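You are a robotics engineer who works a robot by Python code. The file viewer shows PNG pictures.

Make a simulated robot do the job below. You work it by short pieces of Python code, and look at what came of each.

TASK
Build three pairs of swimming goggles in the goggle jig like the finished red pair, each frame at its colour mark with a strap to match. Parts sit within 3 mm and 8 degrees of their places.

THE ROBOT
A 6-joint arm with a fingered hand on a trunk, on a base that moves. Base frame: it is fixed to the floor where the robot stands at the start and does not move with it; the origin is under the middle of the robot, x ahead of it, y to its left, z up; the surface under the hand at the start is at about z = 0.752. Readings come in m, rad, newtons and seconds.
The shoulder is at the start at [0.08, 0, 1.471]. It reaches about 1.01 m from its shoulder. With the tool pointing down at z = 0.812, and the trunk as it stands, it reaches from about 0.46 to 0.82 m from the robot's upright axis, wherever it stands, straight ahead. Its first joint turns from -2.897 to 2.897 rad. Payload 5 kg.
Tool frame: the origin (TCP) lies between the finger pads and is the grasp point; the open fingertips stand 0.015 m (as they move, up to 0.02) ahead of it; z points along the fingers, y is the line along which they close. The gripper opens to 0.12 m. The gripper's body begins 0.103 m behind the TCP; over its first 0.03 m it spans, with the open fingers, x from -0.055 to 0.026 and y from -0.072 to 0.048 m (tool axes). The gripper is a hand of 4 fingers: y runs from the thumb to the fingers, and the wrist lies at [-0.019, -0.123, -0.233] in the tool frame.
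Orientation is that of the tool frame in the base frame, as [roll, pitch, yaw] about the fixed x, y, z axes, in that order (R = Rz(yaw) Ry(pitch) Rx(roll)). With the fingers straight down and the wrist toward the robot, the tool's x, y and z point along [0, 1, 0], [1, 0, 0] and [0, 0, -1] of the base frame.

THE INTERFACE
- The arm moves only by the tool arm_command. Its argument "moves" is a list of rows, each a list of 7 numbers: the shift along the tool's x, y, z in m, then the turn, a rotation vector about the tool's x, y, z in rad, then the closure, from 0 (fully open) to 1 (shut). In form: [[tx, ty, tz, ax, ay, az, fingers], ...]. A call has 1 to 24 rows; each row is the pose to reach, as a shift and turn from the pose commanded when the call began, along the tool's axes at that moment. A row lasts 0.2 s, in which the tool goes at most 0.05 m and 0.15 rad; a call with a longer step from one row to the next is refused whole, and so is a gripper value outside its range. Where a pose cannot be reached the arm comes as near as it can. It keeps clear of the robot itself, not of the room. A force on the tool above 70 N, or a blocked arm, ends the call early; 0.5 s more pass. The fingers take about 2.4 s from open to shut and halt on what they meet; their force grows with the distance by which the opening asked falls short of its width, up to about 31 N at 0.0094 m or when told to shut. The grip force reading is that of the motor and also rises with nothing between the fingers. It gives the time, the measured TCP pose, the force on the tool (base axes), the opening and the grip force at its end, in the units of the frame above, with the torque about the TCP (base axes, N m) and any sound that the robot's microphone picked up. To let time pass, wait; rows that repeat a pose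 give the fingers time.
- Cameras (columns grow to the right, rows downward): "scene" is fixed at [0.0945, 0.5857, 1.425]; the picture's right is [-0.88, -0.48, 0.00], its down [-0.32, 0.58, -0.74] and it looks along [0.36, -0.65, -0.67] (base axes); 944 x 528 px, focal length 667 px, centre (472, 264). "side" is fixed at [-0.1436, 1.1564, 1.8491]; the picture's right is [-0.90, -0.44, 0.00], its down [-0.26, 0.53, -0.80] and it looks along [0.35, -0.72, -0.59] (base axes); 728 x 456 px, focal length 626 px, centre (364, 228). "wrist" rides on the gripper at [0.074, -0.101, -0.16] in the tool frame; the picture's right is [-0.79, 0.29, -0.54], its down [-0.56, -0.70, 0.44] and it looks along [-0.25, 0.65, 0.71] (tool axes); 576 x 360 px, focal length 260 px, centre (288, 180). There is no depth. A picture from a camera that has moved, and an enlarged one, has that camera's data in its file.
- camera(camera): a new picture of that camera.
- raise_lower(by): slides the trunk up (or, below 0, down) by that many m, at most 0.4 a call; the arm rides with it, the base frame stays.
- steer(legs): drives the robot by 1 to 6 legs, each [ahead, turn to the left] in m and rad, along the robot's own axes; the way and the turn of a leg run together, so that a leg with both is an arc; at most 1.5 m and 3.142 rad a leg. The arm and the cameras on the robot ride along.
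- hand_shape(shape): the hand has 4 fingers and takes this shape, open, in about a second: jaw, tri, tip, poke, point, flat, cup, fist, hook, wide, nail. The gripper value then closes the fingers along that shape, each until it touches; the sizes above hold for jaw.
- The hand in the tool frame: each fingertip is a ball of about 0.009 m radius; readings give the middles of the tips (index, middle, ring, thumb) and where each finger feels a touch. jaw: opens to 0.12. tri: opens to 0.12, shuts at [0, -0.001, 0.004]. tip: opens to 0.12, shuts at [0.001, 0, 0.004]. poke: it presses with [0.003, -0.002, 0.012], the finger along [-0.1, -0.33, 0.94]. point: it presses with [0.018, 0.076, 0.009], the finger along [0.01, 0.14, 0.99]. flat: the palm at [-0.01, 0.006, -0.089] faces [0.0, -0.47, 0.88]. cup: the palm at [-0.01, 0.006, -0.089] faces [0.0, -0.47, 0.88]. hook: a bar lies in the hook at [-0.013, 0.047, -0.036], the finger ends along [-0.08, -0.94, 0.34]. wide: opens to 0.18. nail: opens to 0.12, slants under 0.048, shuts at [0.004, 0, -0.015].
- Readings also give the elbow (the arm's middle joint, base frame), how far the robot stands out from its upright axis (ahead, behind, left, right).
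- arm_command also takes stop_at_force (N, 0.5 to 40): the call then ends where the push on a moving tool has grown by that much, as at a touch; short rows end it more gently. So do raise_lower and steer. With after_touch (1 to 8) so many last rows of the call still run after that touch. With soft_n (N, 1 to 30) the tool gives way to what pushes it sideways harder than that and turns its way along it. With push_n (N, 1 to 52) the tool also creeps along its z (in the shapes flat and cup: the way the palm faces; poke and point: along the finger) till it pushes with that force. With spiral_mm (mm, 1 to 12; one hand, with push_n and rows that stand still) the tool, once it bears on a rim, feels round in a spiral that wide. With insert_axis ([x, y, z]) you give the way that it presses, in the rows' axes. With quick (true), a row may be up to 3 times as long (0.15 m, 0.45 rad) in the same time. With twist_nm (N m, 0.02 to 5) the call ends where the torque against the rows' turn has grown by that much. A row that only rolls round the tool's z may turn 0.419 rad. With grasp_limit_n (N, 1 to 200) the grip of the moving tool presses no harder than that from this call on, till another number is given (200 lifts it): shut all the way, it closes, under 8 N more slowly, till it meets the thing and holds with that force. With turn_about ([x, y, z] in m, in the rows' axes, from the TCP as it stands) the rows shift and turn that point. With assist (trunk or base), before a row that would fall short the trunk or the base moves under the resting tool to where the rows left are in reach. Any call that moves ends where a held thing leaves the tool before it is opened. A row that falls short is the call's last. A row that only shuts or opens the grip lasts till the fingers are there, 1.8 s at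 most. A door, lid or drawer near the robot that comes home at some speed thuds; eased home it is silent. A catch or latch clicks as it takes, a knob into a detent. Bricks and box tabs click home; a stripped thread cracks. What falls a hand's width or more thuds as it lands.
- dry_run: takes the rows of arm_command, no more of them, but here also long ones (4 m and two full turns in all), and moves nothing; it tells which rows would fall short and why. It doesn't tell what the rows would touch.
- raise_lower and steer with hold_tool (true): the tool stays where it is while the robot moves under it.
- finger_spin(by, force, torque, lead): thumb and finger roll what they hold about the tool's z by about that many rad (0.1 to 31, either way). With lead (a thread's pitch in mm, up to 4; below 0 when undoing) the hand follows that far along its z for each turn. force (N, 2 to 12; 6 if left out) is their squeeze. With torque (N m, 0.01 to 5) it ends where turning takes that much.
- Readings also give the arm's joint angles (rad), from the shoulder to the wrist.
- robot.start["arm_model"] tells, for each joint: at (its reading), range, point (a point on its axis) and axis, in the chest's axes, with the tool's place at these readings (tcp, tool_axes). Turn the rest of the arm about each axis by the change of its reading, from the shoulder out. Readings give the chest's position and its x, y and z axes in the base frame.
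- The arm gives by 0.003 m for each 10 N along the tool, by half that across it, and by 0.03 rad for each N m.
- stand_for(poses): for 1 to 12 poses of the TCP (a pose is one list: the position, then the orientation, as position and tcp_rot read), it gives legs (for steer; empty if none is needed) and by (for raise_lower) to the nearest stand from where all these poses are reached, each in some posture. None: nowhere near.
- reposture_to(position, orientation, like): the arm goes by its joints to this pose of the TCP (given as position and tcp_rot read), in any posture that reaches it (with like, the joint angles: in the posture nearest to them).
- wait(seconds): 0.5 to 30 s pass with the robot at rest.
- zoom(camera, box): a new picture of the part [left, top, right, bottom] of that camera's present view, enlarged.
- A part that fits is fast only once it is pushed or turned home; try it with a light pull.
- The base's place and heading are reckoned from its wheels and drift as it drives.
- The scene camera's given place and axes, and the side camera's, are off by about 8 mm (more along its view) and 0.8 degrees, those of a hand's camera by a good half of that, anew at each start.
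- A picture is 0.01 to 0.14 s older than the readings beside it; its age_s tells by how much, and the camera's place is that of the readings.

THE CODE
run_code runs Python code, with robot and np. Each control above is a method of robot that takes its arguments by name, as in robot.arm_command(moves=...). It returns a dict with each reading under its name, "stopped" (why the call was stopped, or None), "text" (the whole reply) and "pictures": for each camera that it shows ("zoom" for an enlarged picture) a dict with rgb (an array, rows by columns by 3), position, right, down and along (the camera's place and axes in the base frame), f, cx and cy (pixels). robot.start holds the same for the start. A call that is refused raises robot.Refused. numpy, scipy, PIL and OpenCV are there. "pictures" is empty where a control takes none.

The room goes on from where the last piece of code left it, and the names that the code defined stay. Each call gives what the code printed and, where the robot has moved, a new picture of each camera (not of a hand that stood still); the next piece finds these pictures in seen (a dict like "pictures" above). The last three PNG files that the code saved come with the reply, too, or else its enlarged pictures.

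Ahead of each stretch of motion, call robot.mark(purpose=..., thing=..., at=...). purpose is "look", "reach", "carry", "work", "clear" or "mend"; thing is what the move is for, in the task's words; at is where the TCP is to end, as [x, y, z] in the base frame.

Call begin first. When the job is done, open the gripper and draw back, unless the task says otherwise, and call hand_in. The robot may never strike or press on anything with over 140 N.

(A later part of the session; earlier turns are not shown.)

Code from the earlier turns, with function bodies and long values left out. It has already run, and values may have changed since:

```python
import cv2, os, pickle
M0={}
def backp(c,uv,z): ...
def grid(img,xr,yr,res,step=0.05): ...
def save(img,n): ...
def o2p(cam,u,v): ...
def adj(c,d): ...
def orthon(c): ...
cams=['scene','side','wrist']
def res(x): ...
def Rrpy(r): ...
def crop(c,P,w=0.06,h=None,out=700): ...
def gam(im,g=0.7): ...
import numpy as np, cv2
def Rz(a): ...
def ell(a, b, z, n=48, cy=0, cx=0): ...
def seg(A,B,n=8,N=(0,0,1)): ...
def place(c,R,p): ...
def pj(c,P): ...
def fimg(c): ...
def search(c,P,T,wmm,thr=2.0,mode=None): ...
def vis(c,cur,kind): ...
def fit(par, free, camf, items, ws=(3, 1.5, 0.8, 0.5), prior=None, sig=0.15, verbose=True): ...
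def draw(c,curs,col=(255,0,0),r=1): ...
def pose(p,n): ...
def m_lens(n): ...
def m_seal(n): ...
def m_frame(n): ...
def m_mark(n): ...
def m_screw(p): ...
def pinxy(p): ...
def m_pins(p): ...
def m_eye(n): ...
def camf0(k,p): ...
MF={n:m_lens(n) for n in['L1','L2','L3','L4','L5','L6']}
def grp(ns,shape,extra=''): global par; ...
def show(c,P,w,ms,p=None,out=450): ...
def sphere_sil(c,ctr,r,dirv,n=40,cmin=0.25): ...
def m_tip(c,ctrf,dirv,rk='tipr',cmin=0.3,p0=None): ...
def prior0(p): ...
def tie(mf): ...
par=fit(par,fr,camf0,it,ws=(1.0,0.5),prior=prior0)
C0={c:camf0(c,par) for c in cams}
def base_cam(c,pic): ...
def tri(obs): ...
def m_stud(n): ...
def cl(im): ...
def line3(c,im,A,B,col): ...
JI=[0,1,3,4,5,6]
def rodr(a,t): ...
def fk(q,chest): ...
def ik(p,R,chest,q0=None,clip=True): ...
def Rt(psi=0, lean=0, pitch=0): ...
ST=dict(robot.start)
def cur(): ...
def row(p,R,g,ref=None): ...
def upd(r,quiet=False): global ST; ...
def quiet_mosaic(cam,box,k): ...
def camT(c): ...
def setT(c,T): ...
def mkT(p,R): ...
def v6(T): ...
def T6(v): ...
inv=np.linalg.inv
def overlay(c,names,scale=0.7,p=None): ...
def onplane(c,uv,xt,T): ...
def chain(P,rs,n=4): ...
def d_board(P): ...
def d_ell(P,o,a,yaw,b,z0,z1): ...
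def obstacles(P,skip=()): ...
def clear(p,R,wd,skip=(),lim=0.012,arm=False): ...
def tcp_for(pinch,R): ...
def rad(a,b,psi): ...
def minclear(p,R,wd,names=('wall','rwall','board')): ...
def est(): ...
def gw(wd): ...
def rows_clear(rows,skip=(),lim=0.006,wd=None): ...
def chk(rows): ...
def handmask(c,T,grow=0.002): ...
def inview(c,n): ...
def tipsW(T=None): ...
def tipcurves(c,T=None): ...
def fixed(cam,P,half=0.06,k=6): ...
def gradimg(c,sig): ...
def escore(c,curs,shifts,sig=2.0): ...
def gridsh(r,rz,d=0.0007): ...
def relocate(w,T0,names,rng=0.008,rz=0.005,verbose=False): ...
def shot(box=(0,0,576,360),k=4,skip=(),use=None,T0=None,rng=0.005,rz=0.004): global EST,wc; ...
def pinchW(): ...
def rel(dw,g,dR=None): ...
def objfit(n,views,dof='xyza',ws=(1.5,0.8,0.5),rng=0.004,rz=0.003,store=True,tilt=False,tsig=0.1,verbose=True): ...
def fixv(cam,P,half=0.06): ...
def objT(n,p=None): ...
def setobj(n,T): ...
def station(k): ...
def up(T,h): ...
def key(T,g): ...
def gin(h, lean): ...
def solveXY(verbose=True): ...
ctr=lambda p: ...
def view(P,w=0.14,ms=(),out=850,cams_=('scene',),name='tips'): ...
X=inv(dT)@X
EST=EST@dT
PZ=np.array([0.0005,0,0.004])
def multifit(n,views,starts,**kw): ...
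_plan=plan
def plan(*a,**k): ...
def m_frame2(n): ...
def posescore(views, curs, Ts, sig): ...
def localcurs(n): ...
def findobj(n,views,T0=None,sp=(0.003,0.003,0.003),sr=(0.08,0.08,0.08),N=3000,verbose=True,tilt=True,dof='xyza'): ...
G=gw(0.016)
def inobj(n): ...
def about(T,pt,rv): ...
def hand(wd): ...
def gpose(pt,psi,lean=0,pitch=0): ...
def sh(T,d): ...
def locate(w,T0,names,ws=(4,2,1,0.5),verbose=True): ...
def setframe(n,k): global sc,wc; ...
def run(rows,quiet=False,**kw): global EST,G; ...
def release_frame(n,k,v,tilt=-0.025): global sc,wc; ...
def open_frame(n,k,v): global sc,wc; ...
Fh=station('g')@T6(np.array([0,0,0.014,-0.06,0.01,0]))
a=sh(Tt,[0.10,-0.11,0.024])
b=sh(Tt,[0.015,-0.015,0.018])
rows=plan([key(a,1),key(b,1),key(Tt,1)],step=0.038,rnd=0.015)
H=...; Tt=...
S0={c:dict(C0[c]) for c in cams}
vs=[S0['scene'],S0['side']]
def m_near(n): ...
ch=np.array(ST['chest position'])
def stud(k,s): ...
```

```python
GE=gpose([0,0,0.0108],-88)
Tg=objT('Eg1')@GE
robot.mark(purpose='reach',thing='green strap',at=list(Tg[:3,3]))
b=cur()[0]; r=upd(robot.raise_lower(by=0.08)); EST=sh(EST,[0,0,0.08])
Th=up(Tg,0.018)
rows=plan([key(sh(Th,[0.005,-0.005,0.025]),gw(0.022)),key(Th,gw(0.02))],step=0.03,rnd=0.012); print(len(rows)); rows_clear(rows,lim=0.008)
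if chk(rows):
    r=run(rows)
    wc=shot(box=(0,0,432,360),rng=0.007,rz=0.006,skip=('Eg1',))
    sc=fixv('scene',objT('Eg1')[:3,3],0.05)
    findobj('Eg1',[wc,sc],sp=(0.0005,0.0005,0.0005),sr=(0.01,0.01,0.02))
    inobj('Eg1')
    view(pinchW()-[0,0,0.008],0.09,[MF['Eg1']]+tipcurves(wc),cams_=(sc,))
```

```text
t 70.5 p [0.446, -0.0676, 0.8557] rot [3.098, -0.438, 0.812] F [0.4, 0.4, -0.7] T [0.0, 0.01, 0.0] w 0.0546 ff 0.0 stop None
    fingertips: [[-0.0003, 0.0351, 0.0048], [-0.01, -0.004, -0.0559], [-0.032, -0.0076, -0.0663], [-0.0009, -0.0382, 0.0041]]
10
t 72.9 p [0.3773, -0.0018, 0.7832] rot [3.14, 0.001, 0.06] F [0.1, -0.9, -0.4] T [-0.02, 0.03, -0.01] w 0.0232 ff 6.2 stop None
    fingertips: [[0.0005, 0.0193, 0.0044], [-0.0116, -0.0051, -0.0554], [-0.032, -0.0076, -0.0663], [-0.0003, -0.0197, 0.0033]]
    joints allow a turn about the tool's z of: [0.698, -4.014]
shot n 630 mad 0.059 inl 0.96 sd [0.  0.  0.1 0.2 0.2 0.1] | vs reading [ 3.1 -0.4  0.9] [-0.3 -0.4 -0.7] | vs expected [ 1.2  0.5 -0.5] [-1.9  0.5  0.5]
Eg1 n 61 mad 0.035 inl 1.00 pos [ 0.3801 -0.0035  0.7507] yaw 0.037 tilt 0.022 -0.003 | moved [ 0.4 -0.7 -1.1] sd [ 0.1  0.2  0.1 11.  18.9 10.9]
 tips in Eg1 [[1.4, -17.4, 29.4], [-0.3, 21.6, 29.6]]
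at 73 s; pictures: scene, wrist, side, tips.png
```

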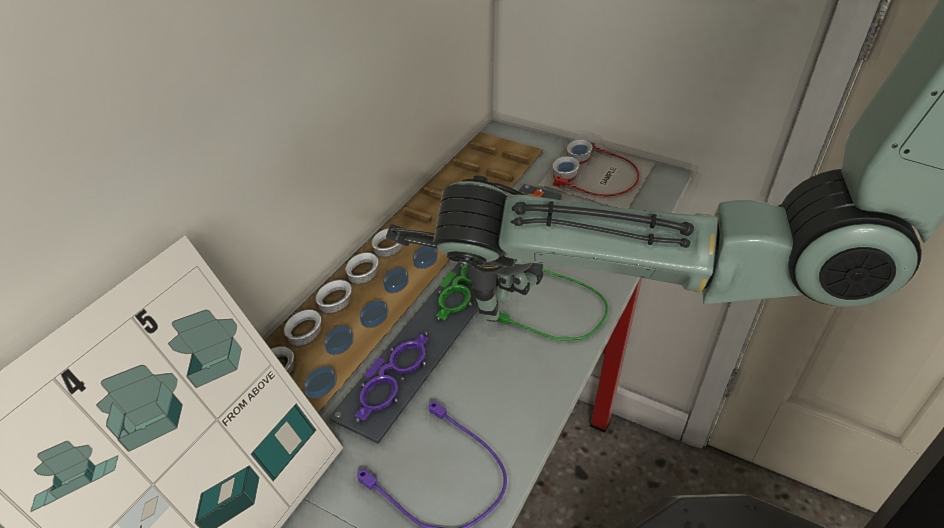

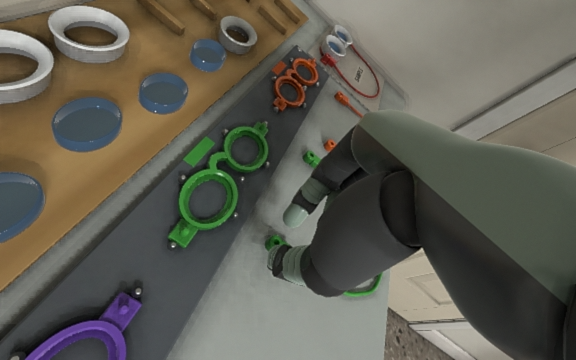

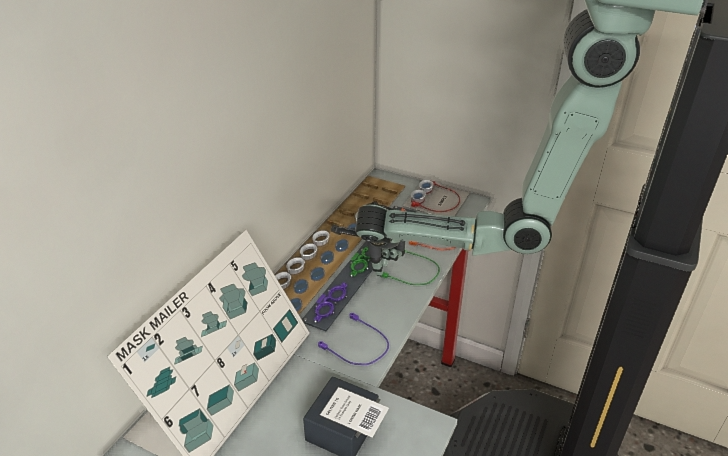

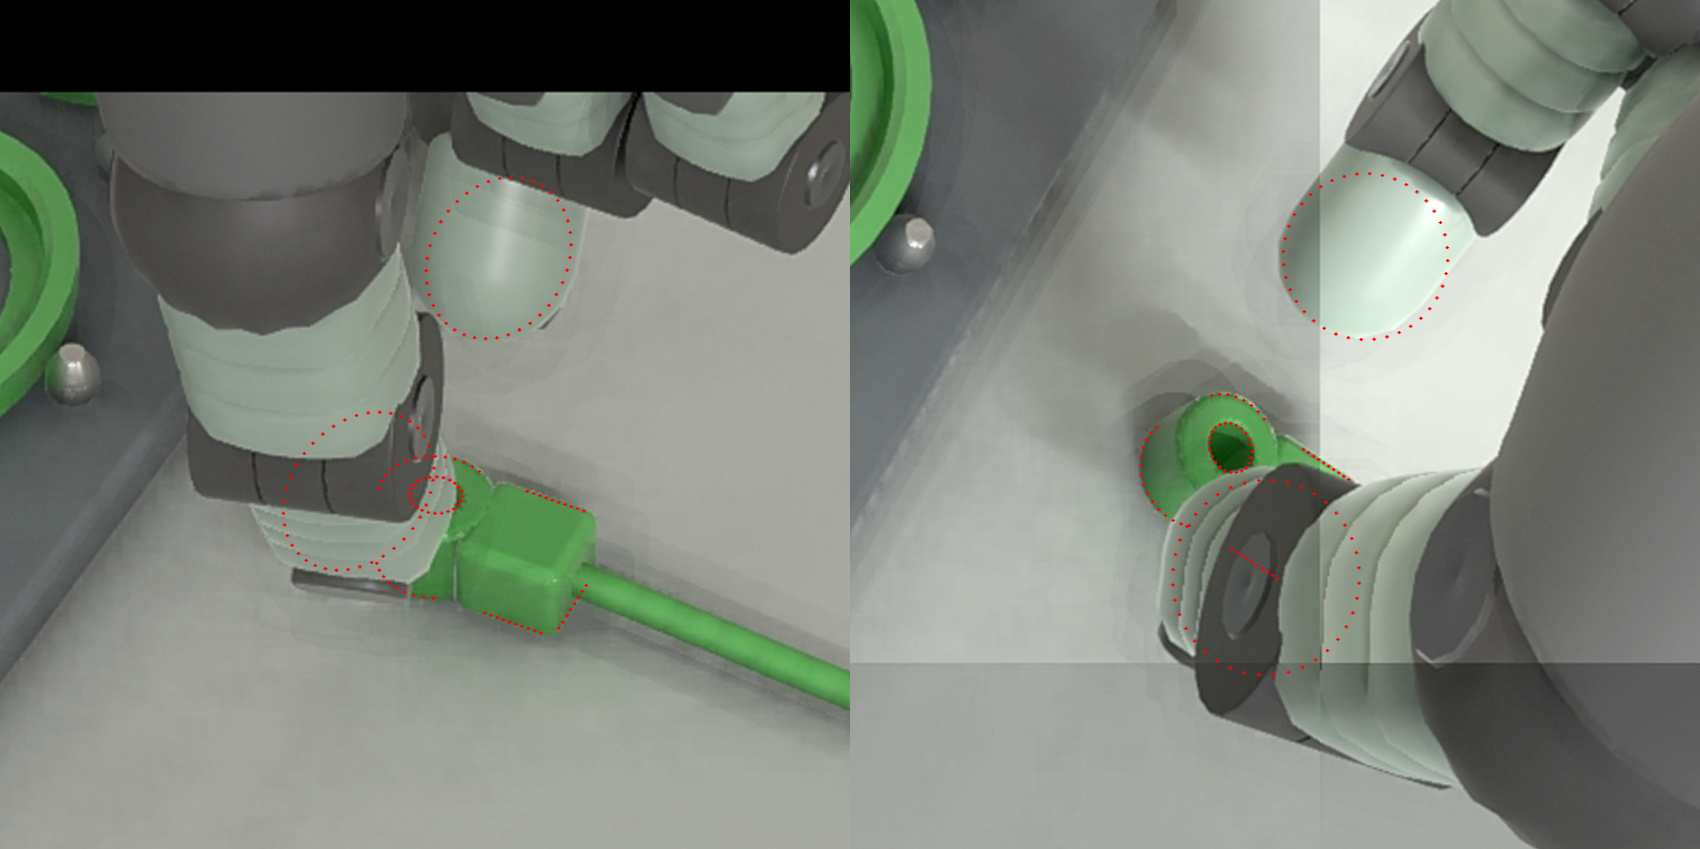

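```python
par['ztab']=0.7508
for n in('Eg2','Eo1','Eo2','Ep1','Ep2'):
    d=objT(n)[:3,3]-C0['scene']['position']; setobj(n,sh(objT(n),d*(0.7508-par[n+'z'])/d[2]))
def flat(n): par[n+'rx']=par[n+'ry']=0.
flat('Eg1')
def down_to(Tg,h=0.008,extra=0.0008,f=2.0,step=0.005):
    rows=plan([key(up(Tg,h),G),key(up(Tg,-extra),G)],step=step,rnd=0.002)
    return run(rows,stop_at_force=f)
Tg=objT('Eg1')@gpose([-0.0005,0,0.0108],-88)
r=down_to(Tg)
wc=shot(box=(0,0,432,360),skip=('Eg1',)); inobj('Eg1')
e=Tg[:3,3]-EST[:3,3]; print('err',np.round(e*1000,1))
view(pinchW(),0.09,[MF['Eg1']]+tipcurves(wc))
```

```text
t 74.6 p [0.377, -0.0037, 0.7639] rot [3.14, 0.001, 0.07] F [-0.5, -0.3, 0.8] T [-0.03, -0.01, 0.0] w 0.0198 ff 0.0 stop stopped in row 6: the force on the tool changed by as much as was asked; the commanded pose now lies on the row's line, as far along as the tool got
    fingertips: [[0.0016, 0.0188, 0.0049], [-0.0116, -0.0051, -0.0554], [-0.033, -0.0085, -0.0651], [-0.0003, -0.0197, 0.0033]]
    touch: [[0.0051, 0.0208, 0.0162], -, -, -]
    joints allow a turn about the tool's z of: [1.047, -4.363]
    stopped in row 6: the force on the tool changed by as much as was asked; the commanded pose now lies on the row's line, as far along as the tool got
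shot n 596 mad 0.050 inl 0.95 sd [0.  0.  0.1 0.2 0.2 0.1] | vs reading [ 2.5 -0.7  3.5] [-0.3 -2.3 -1.5] | vs expected [-0.5 -0.3  2.6] [-0.3 -2.3 -1.5]
 tips in Eg1 [[1.6, -19.7, 11.8], [-1.5, 18.8, 13.3]] touch [  5.2 -21.6   0.5]
err [-0.5  0.9 -1.9]
at 75 s; pictures: scene, wrist, side, tips.png
```

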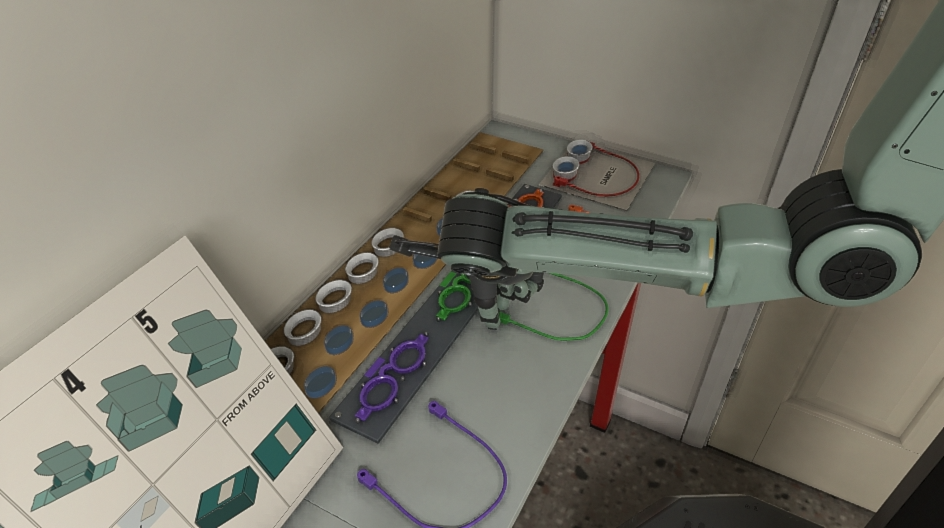

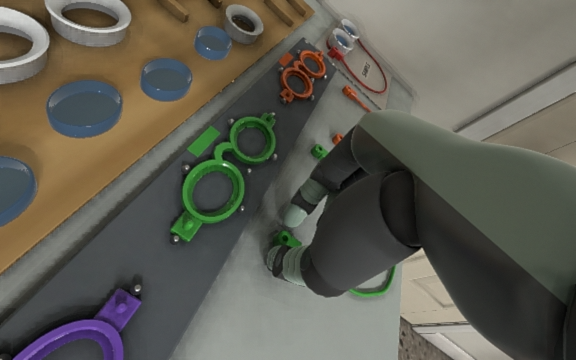

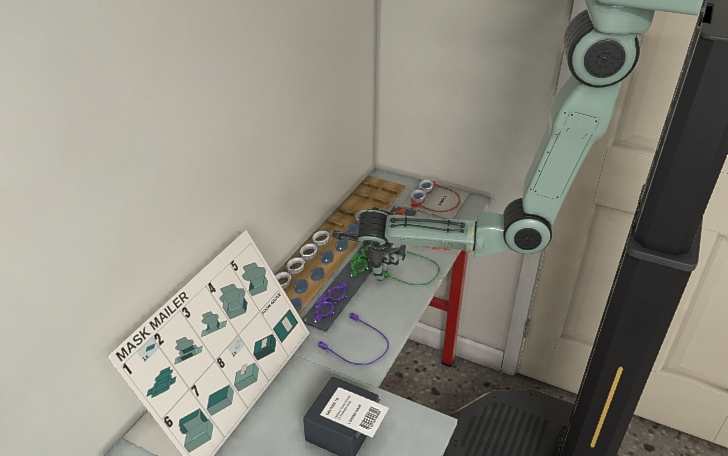

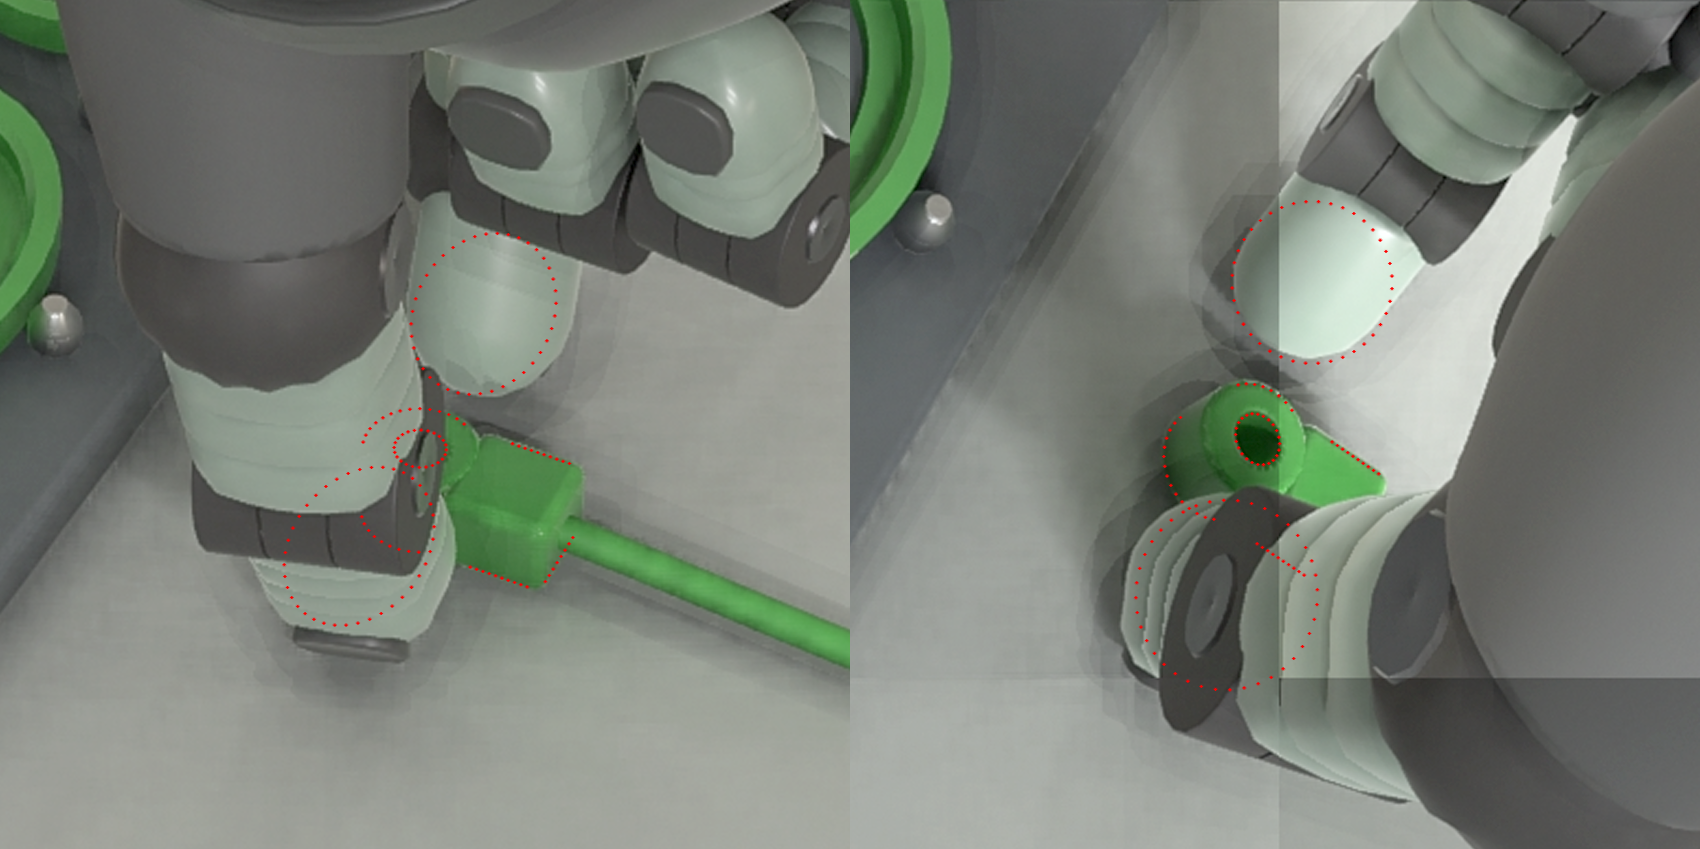

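```python
nail=(EST@[0,0.021,0.016,1])[:3]
Tt=sh(about(EST,nail,[-0.025,0,0]),[-0.0003,0.0008,-0.0003])
r=run([row(*key(Tt,gw(0.016)),est()),row(*key(Tt,1.0),est())],grasp_limit_n=6)
wc=shot(box=(0,0,432,360),skip=('Eg1',))
sc=fixv('scene',objT('Eg1')[:3,3],0.05)
def nomask(c): return {k:v for k,v in c.items() if k!='mask'}
def remask(c,grow): c=dict(c); c['mask']=handmask(c,EST,grow); return c
findobj('Eg1',[remask(wc,-0.001),remask(sc,-0.001)],sp=(0.001,0.001,0.0005),sr=(0.03,0.03,0.05)); inobj('Eg1')
view(pinchW(),0.07,[MF['Eg1']])
```

```text
t 76.1 p [0.3776, -0.0028, 0.7654] rot [3.121, 0.001, 0.07] F [-0.7, 1.1, 1.0] T [-0.02, -0.04, 0.0] w 0.0143 ff 6.4 stop None
    fingertips: [[0.002, 0.0115, 0.0043], [-0.0108, -0.0045, -0.0645], [-0.0325, -0.0079, -0.0728], [0.0003, -0.015, 0.0033]]
    touch: [[0.0023, 0.0064, 0.006], -, -, [0.0021, -0.0078, 0.0044]]
    joints allow a turn about the tool's z of: [1.047, -4.363]
shot n 614 mad 0.057 inl 0.96 sd [0.  0.  0.1 0.2 0.2 0.1] | vs reading [1.  0.3 1.6] [-0.6 -2.1 -1.3] | vs expected [-0.7  0.7  0.4] [ 5.8 -1.1  0.2]
Eg1 n 57 mad 0.030 inl 1.00 pos [ 0.3806 -0.0018  0.7507] yaw 0.023 tilt 0.060 0.025 | moved [ 0.5  1.7 -0. ] sd [ 0.1  0.3  0.1 14.2 28.2 17. ]
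 tips in Eg1 [[0.2, -11.4, 13.0], [-2.7, 15.0, 11.7]] touch [ 0.3 -6.5 10.8] touch [-0.5  7.8 11.3]
at 76 s; pictures: scene, wrist, side, tips.png
```

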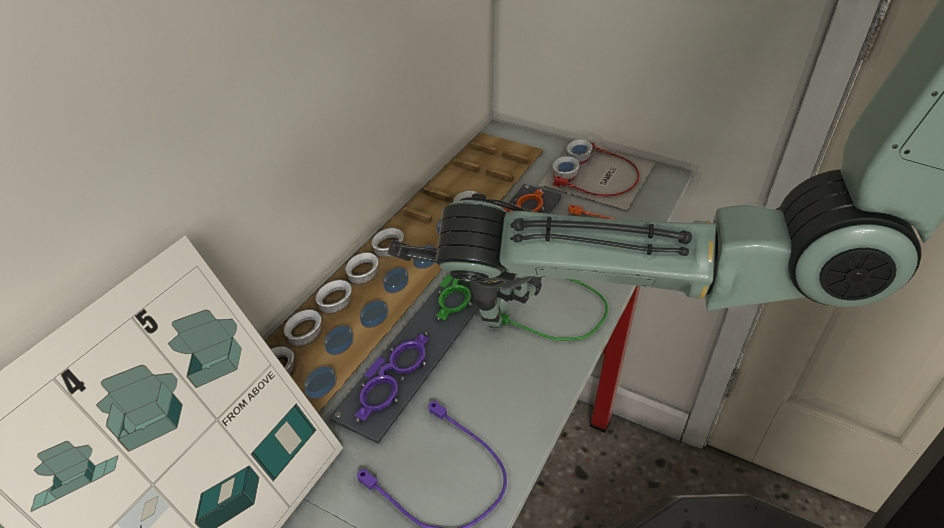

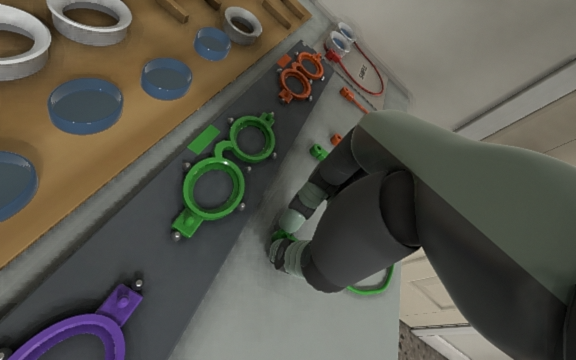

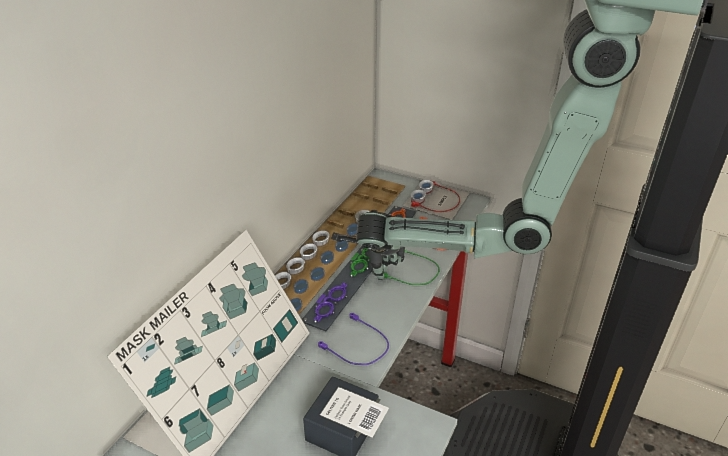

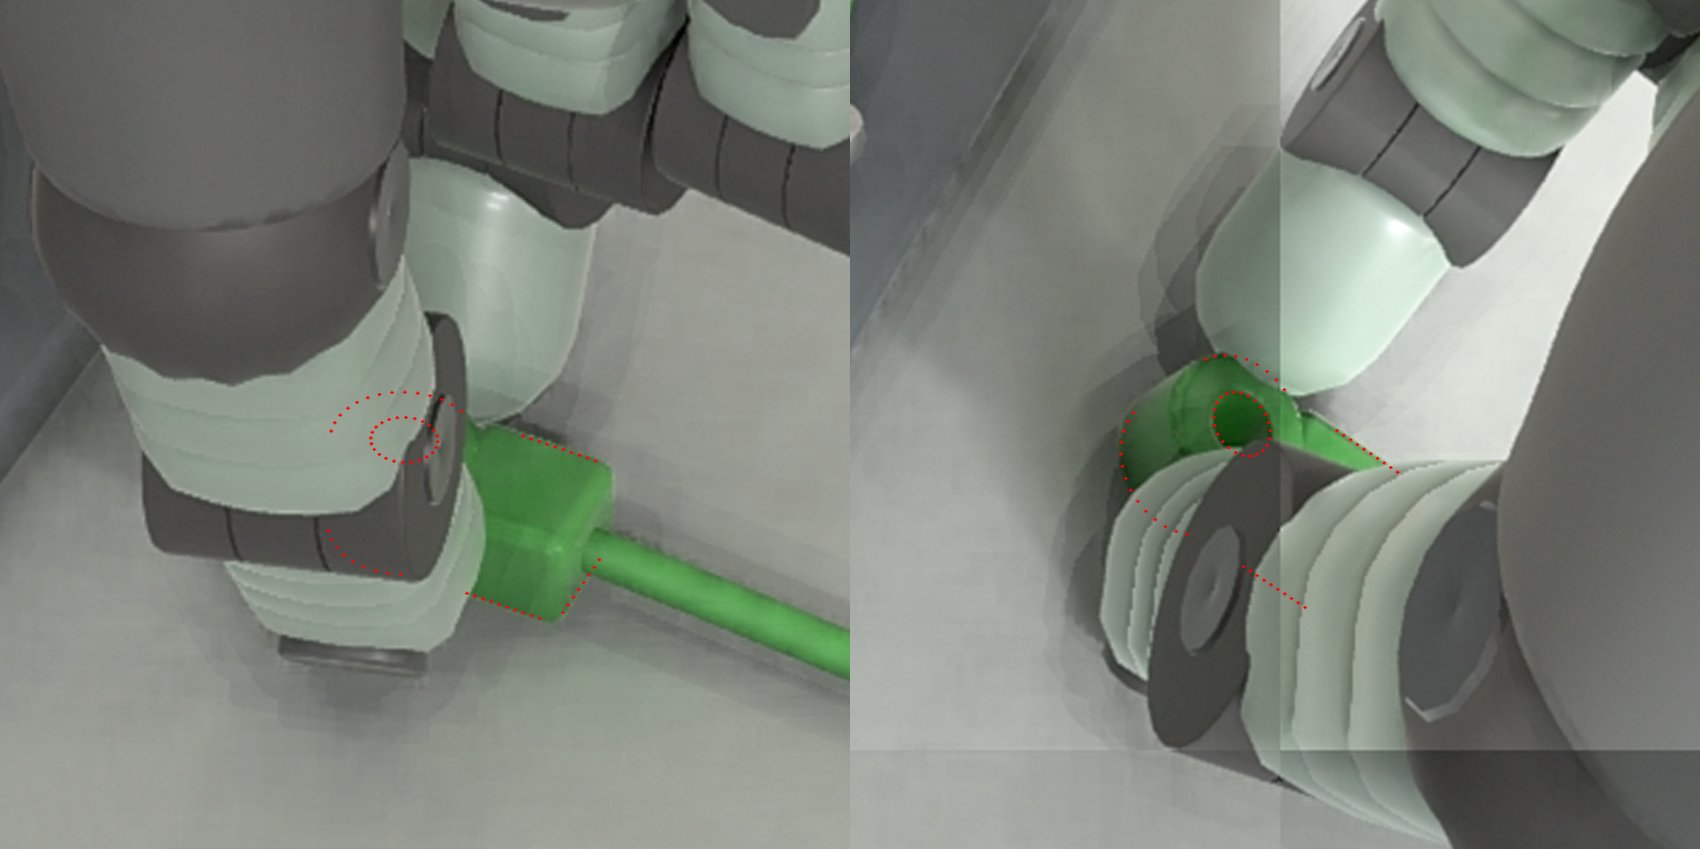

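```python
flat('Eg1'); H=inv(EST)@objT('Eg1')
robot.mark(purpose='carry',thing='green strap',at=list((stud('g',1)@inv(H))[:3,3]))
r=run([rel([0,0,z],1.0) for z in(0.002,0.006,0.010,0.013)])
wc=shot(box=(0,0,432,360),skip=('Eg1',))
sc=fixv('scene',objT('Eg1')[:3,3],0.05)
findobj('Eg1',[remask(wc,-0.001),remask(sc,-0.001)],EST@H,sp=(0.001,0.001,0.002),sr=(0.05,0.1,0.05)); inobj('Eg1')
view(pinchW(),0.07,[MF['Eg1']])
```

```text
t 77.4 p [0.3775, -0.0032, 0.7779] rot [3.121, -0.001, 0.07] F [0.0, 1.1, 0.2] T [0.0, 0.0, -0.02] w 0.0131 ff 5.9 stop None
    fingertips: [[0.002, 0.0115, 0.0043], [-0.0111, -0.0021, -0.0691], [-0.0331, -0.005, -0.0767], [0.0019, -0.0144, 0.0031]]
    touch: [[0.0021, 0.0065, 0.0063], -, -, [0.003, -0.0075, 0.0061]]
    joints allow a turn about the tool's z of: [0.698, -4.014]
shot n 643 mad 0.055 inl 0.96 sd [0.  0.  0.1 0.2 0.2 0.1] | vs reading [1.3 0.8 1.4] [-0.7 -0.1 -1.3] | vs expected [ 0.2  0.1 -0.7] [-0. -0.  0.]
Eg1 n 57 mad 0.024 inl 0.98 pos [ 0.3814 -0.002   0.7626] yaw 0.004 tilt 0.050 -0.018 | moved [ 0.6 -0.3 -0.5] sd [ 0.1  0.2  0.1 13.3 26.9 15.2]
 tips in Eg1 [[0.4, -11.2, 13.3], [-1.4, 14.7, 12.7]] touch [ 0.1 -6.3 10.9] touch [ 0.1  7.7 10.1]
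at 77 s; pictures: scene, wrist, side, tips.png
```

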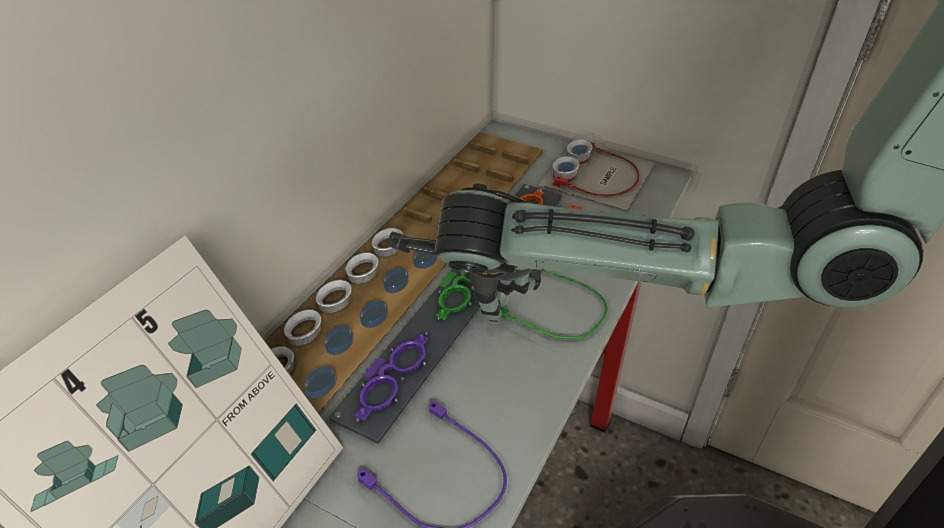

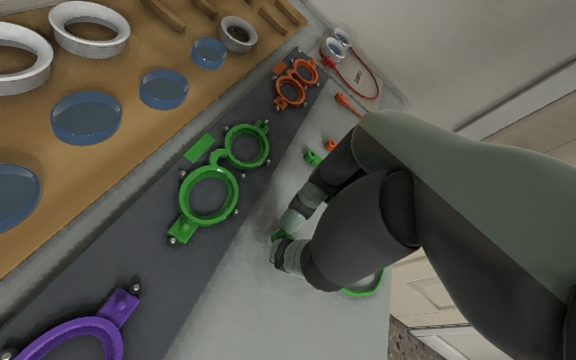

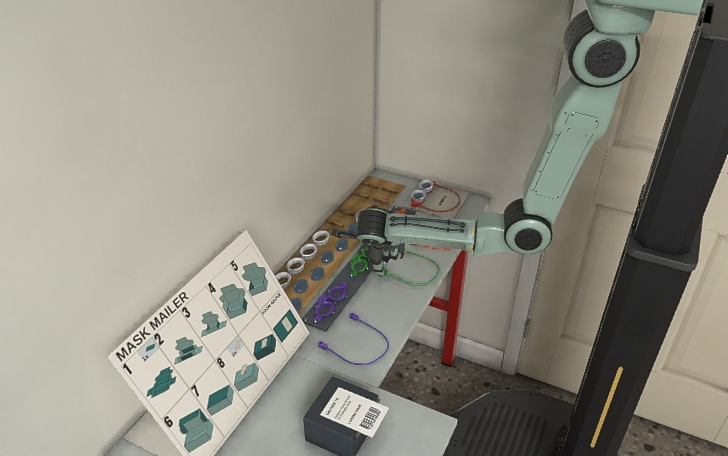

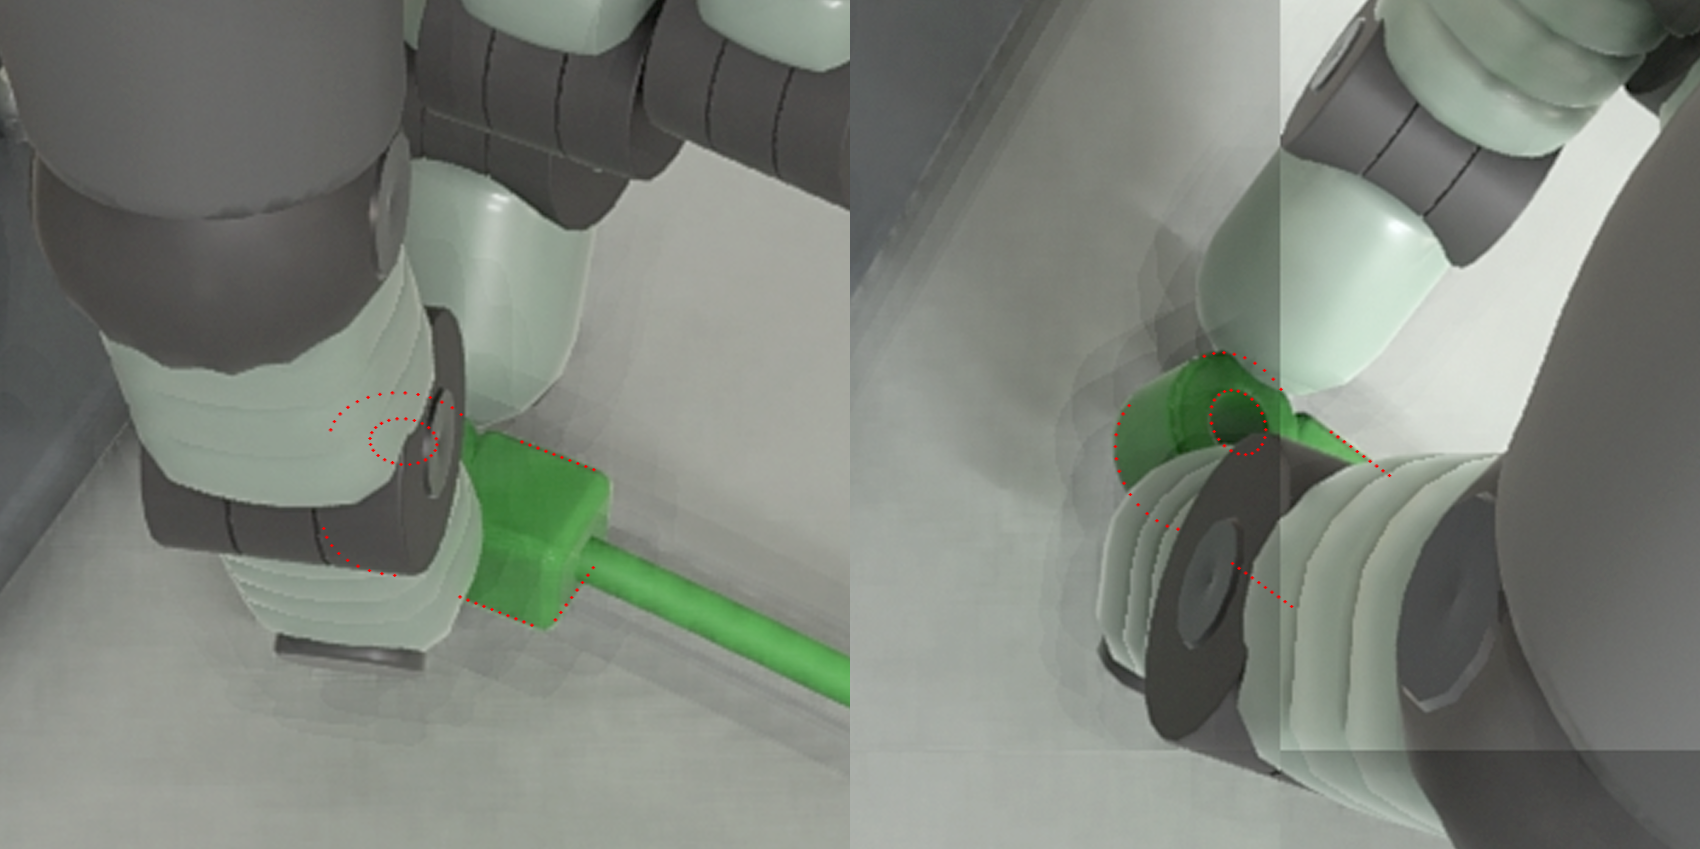

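```python
import inspect
print(v6(EST), G)
print({k:round(v,4) for k,v in par.items() if k.startswith('Eg1') or k.startswith('Fg')})
print(stud('g',1))
print(list(seen.keys()))
```

```text
[ 3.78784269e-01 -2.43002874e-03  7.79339521e-01  3.11850646e+00
  1.07112696e-01  2.83603094e-03] 1.0
{'Fgx': 0.4477, 'Fgy': -0.0333, 'Fga': 0.0146, 'Fgz': 0.7597, 'Eg1x': 0.3814, 'Eg1y': -0.002, 'Eg1a': 0.004, 'Eg1z': 0.7626, 'Fgrx': 0.0, 'Fgry': 0.0, 'Eg1rx': 0.0502, 'Eg1ry': -0.0185}
[[ 0.99989286 -0.01463797  0.          0.44669131]
 [ 0.01463797  0.99989286  0.          0.03472243]
 [ 0.          0.          1.          0.76266833]
 [ 0.          0.          0.          1.        ]]
['scene', 'wrist', 'side']
at 77 s; pictures: none, as the robot has not moved
```

```python
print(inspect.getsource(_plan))
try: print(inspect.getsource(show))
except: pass
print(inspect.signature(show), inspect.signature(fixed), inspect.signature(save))
print(X, PZ)
print(ST['text'])
from PIL import Image
r=robot.camera(camera='scene'); Image.fromarray(r['pictures']['scene']['rgb']).save('/tmp/sc_now.png')
r=robot.camera(camera='wrist'); Image.fromarray(r['pictures']['wrist']['rgb']).resize((1152,720),Image.LANCZOS).save('/tmp/wr_now.png')
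view(objT('Eg1')[:3,3]+[0.03,0.015,0],0.12,[MF['Eg1'],MF['Fg']]+tipcurves(wc),cams_=('scene',))
```

```text
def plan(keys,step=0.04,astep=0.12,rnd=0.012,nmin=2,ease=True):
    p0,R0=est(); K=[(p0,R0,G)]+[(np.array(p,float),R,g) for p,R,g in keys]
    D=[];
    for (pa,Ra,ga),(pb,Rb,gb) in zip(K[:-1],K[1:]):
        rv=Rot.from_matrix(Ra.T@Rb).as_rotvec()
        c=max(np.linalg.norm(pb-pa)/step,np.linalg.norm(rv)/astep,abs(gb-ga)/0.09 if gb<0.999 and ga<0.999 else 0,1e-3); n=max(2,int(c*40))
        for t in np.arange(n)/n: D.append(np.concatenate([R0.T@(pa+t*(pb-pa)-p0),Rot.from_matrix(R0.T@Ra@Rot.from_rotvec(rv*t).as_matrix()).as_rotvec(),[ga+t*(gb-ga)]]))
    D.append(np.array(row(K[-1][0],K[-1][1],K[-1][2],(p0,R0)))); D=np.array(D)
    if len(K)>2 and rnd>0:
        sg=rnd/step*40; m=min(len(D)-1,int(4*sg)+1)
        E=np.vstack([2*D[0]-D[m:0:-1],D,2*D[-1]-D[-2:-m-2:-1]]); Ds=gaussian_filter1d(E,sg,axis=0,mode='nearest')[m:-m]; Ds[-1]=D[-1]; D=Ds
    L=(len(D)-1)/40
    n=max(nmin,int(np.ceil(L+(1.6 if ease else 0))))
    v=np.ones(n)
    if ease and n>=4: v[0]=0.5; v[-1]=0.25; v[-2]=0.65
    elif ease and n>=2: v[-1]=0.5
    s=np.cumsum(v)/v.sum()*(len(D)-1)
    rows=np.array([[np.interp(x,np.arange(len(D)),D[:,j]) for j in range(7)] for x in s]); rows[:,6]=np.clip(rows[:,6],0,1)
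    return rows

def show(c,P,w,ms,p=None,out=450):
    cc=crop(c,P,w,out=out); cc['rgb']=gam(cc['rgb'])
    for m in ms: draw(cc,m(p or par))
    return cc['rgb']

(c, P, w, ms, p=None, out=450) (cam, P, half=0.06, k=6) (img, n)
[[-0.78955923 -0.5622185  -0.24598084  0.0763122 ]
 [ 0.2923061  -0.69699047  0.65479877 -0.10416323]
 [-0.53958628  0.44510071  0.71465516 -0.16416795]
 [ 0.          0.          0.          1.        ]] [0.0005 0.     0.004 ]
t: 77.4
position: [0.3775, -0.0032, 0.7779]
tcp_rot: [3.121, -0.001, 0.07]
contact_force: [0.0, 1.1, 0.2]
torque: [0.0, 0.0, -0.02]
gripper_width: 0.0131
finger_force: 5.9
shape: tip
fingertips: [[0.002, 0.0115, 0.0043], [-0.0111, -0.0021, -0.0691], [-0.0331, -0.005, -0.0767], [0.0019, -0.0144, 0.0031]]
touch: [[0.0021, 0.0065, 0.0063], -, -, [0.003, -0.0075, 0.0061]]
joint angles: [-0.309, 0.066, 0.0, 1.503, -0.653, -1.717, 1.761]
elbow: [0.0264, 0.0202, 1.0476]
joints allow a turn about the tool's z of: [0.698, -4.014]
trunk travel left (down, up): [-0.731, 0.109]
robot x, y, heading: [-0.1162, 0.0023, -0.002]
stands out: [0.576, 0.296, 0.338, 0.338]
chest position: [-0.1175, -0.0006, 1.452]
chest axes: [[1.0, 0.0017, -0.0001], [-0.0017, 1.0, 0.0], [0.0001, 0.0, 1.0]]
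at 77 s; pictures: sc_now.png, wr_now.png, tips.png
```

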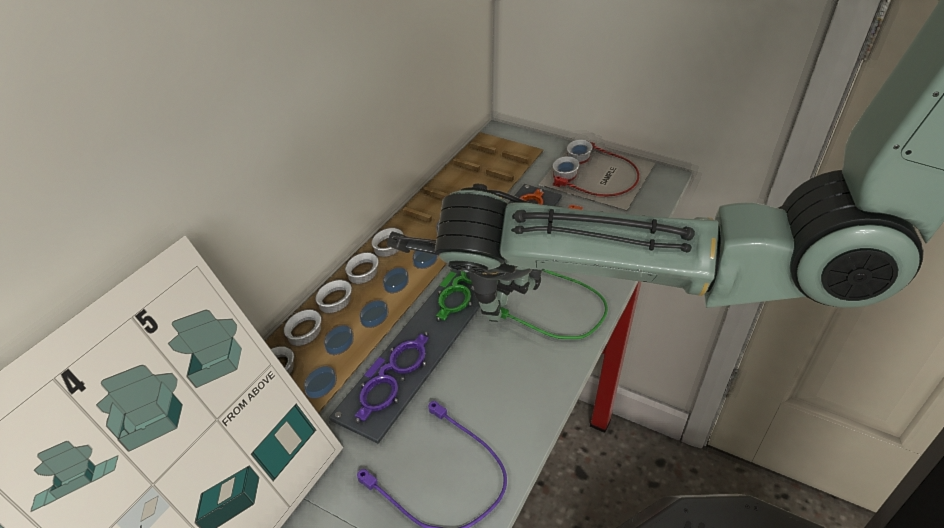

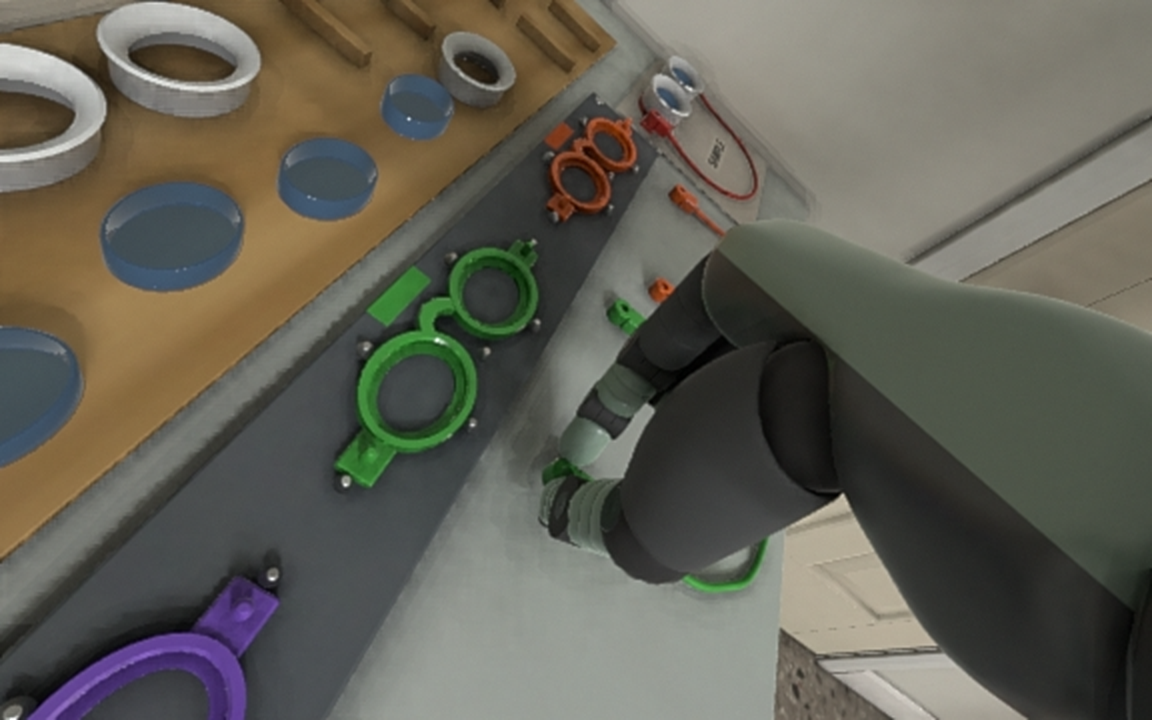

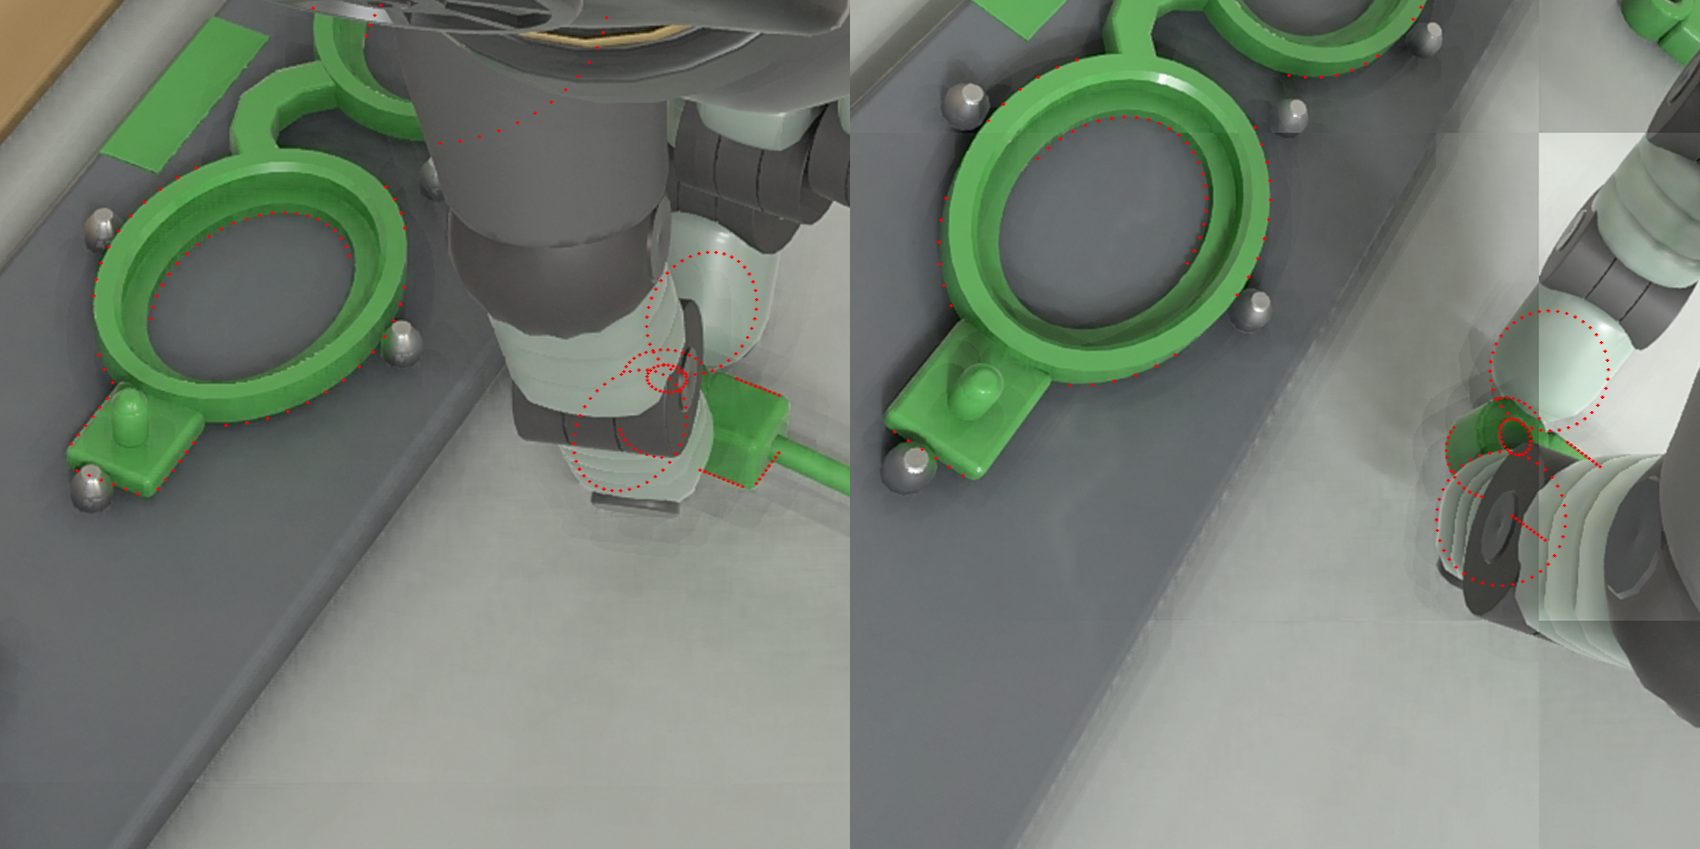

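```python
par['Eg1rx']=0.02; par['Eg1ry']=-0.01
H=inv(EST)@objT('Eg1')
Tt=stud('g',1); Tt[:3,:3]=Rz(0.004)
Th=up(Tt,0.0115)@inv(H)
print(v6(Th), v6(EST))
rows=plan([key(sh(EST,[0.008,0.004,0.016]),1.0),key(sh(Th,[-0.012,-0.007,0.006]),1.0),key(Th,1.0)],step=0.025,rnd=0.006)
print(len(rows),chk(rows)); rows_clear(rows,skip=('Eg1',),wd=0.0131)
robot.mark(purpose='carry',thing='green strap',at=[float(v) for v in (Tt@inv(H))[:3,3]])
r=run(rows)
setobj('Eg1',EST@H)
wc=shot(box=(0,0,432,360),skip=('Eg1','Eg2'))
setobj('Eg1',EST@H)
sc=fixv('scene',objT('Eg1')[:3,3],0.06)
view(objT('Eg1')[:3,3],0.07,[MF['Eg1'],MF['Fg']]+tipcurves(wc),cams_=(sc,))
```

```text
[ 0.44423458  0.03464015  0.79095877  3.0988357   0.1066854  -0.01374159] [ 3.78784269e-01 -2.43002874e-03  7.79339521e-01  3.11850646e+00
  1.07112696e-01  2.83603094e-03]
5 True
t 78.8 p [0.4412, 0.0359, 0.7881] rot [3.096, 0.013, 0.07] F [0.0, -0.4, -0.4] T [-0.04, 0.0, 0.0] w 0.0133 ff 5.8 stop None
    fingertips: [[0.002, 0.0115, 0.0043], [-0.0111, -0.0021, -0.0691], [-0.0331, -0.005, -0.0767], [0.0019, -0.0144, 0.0031]]
    touch: [[0.0021, 0.0063, 0.006], -, -, [0.003, -0.0069, 0.0064]]
    joints allow a turn about the tool's z of: [1.222, -4.538]
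shot n 636 mad 0.054 inl 0.96 sd [0.1 0.  0.1 0.2 0.3 0.1] | vs reading [ 2.7 -0.4  2.5] [-0.9 -1.7 -3.4] | vs expected [-0.3  0.9 -0.4] [-6.1  0.7 -2. ]
at 79 s; pictures: scene, wrist, side, tips.png
```

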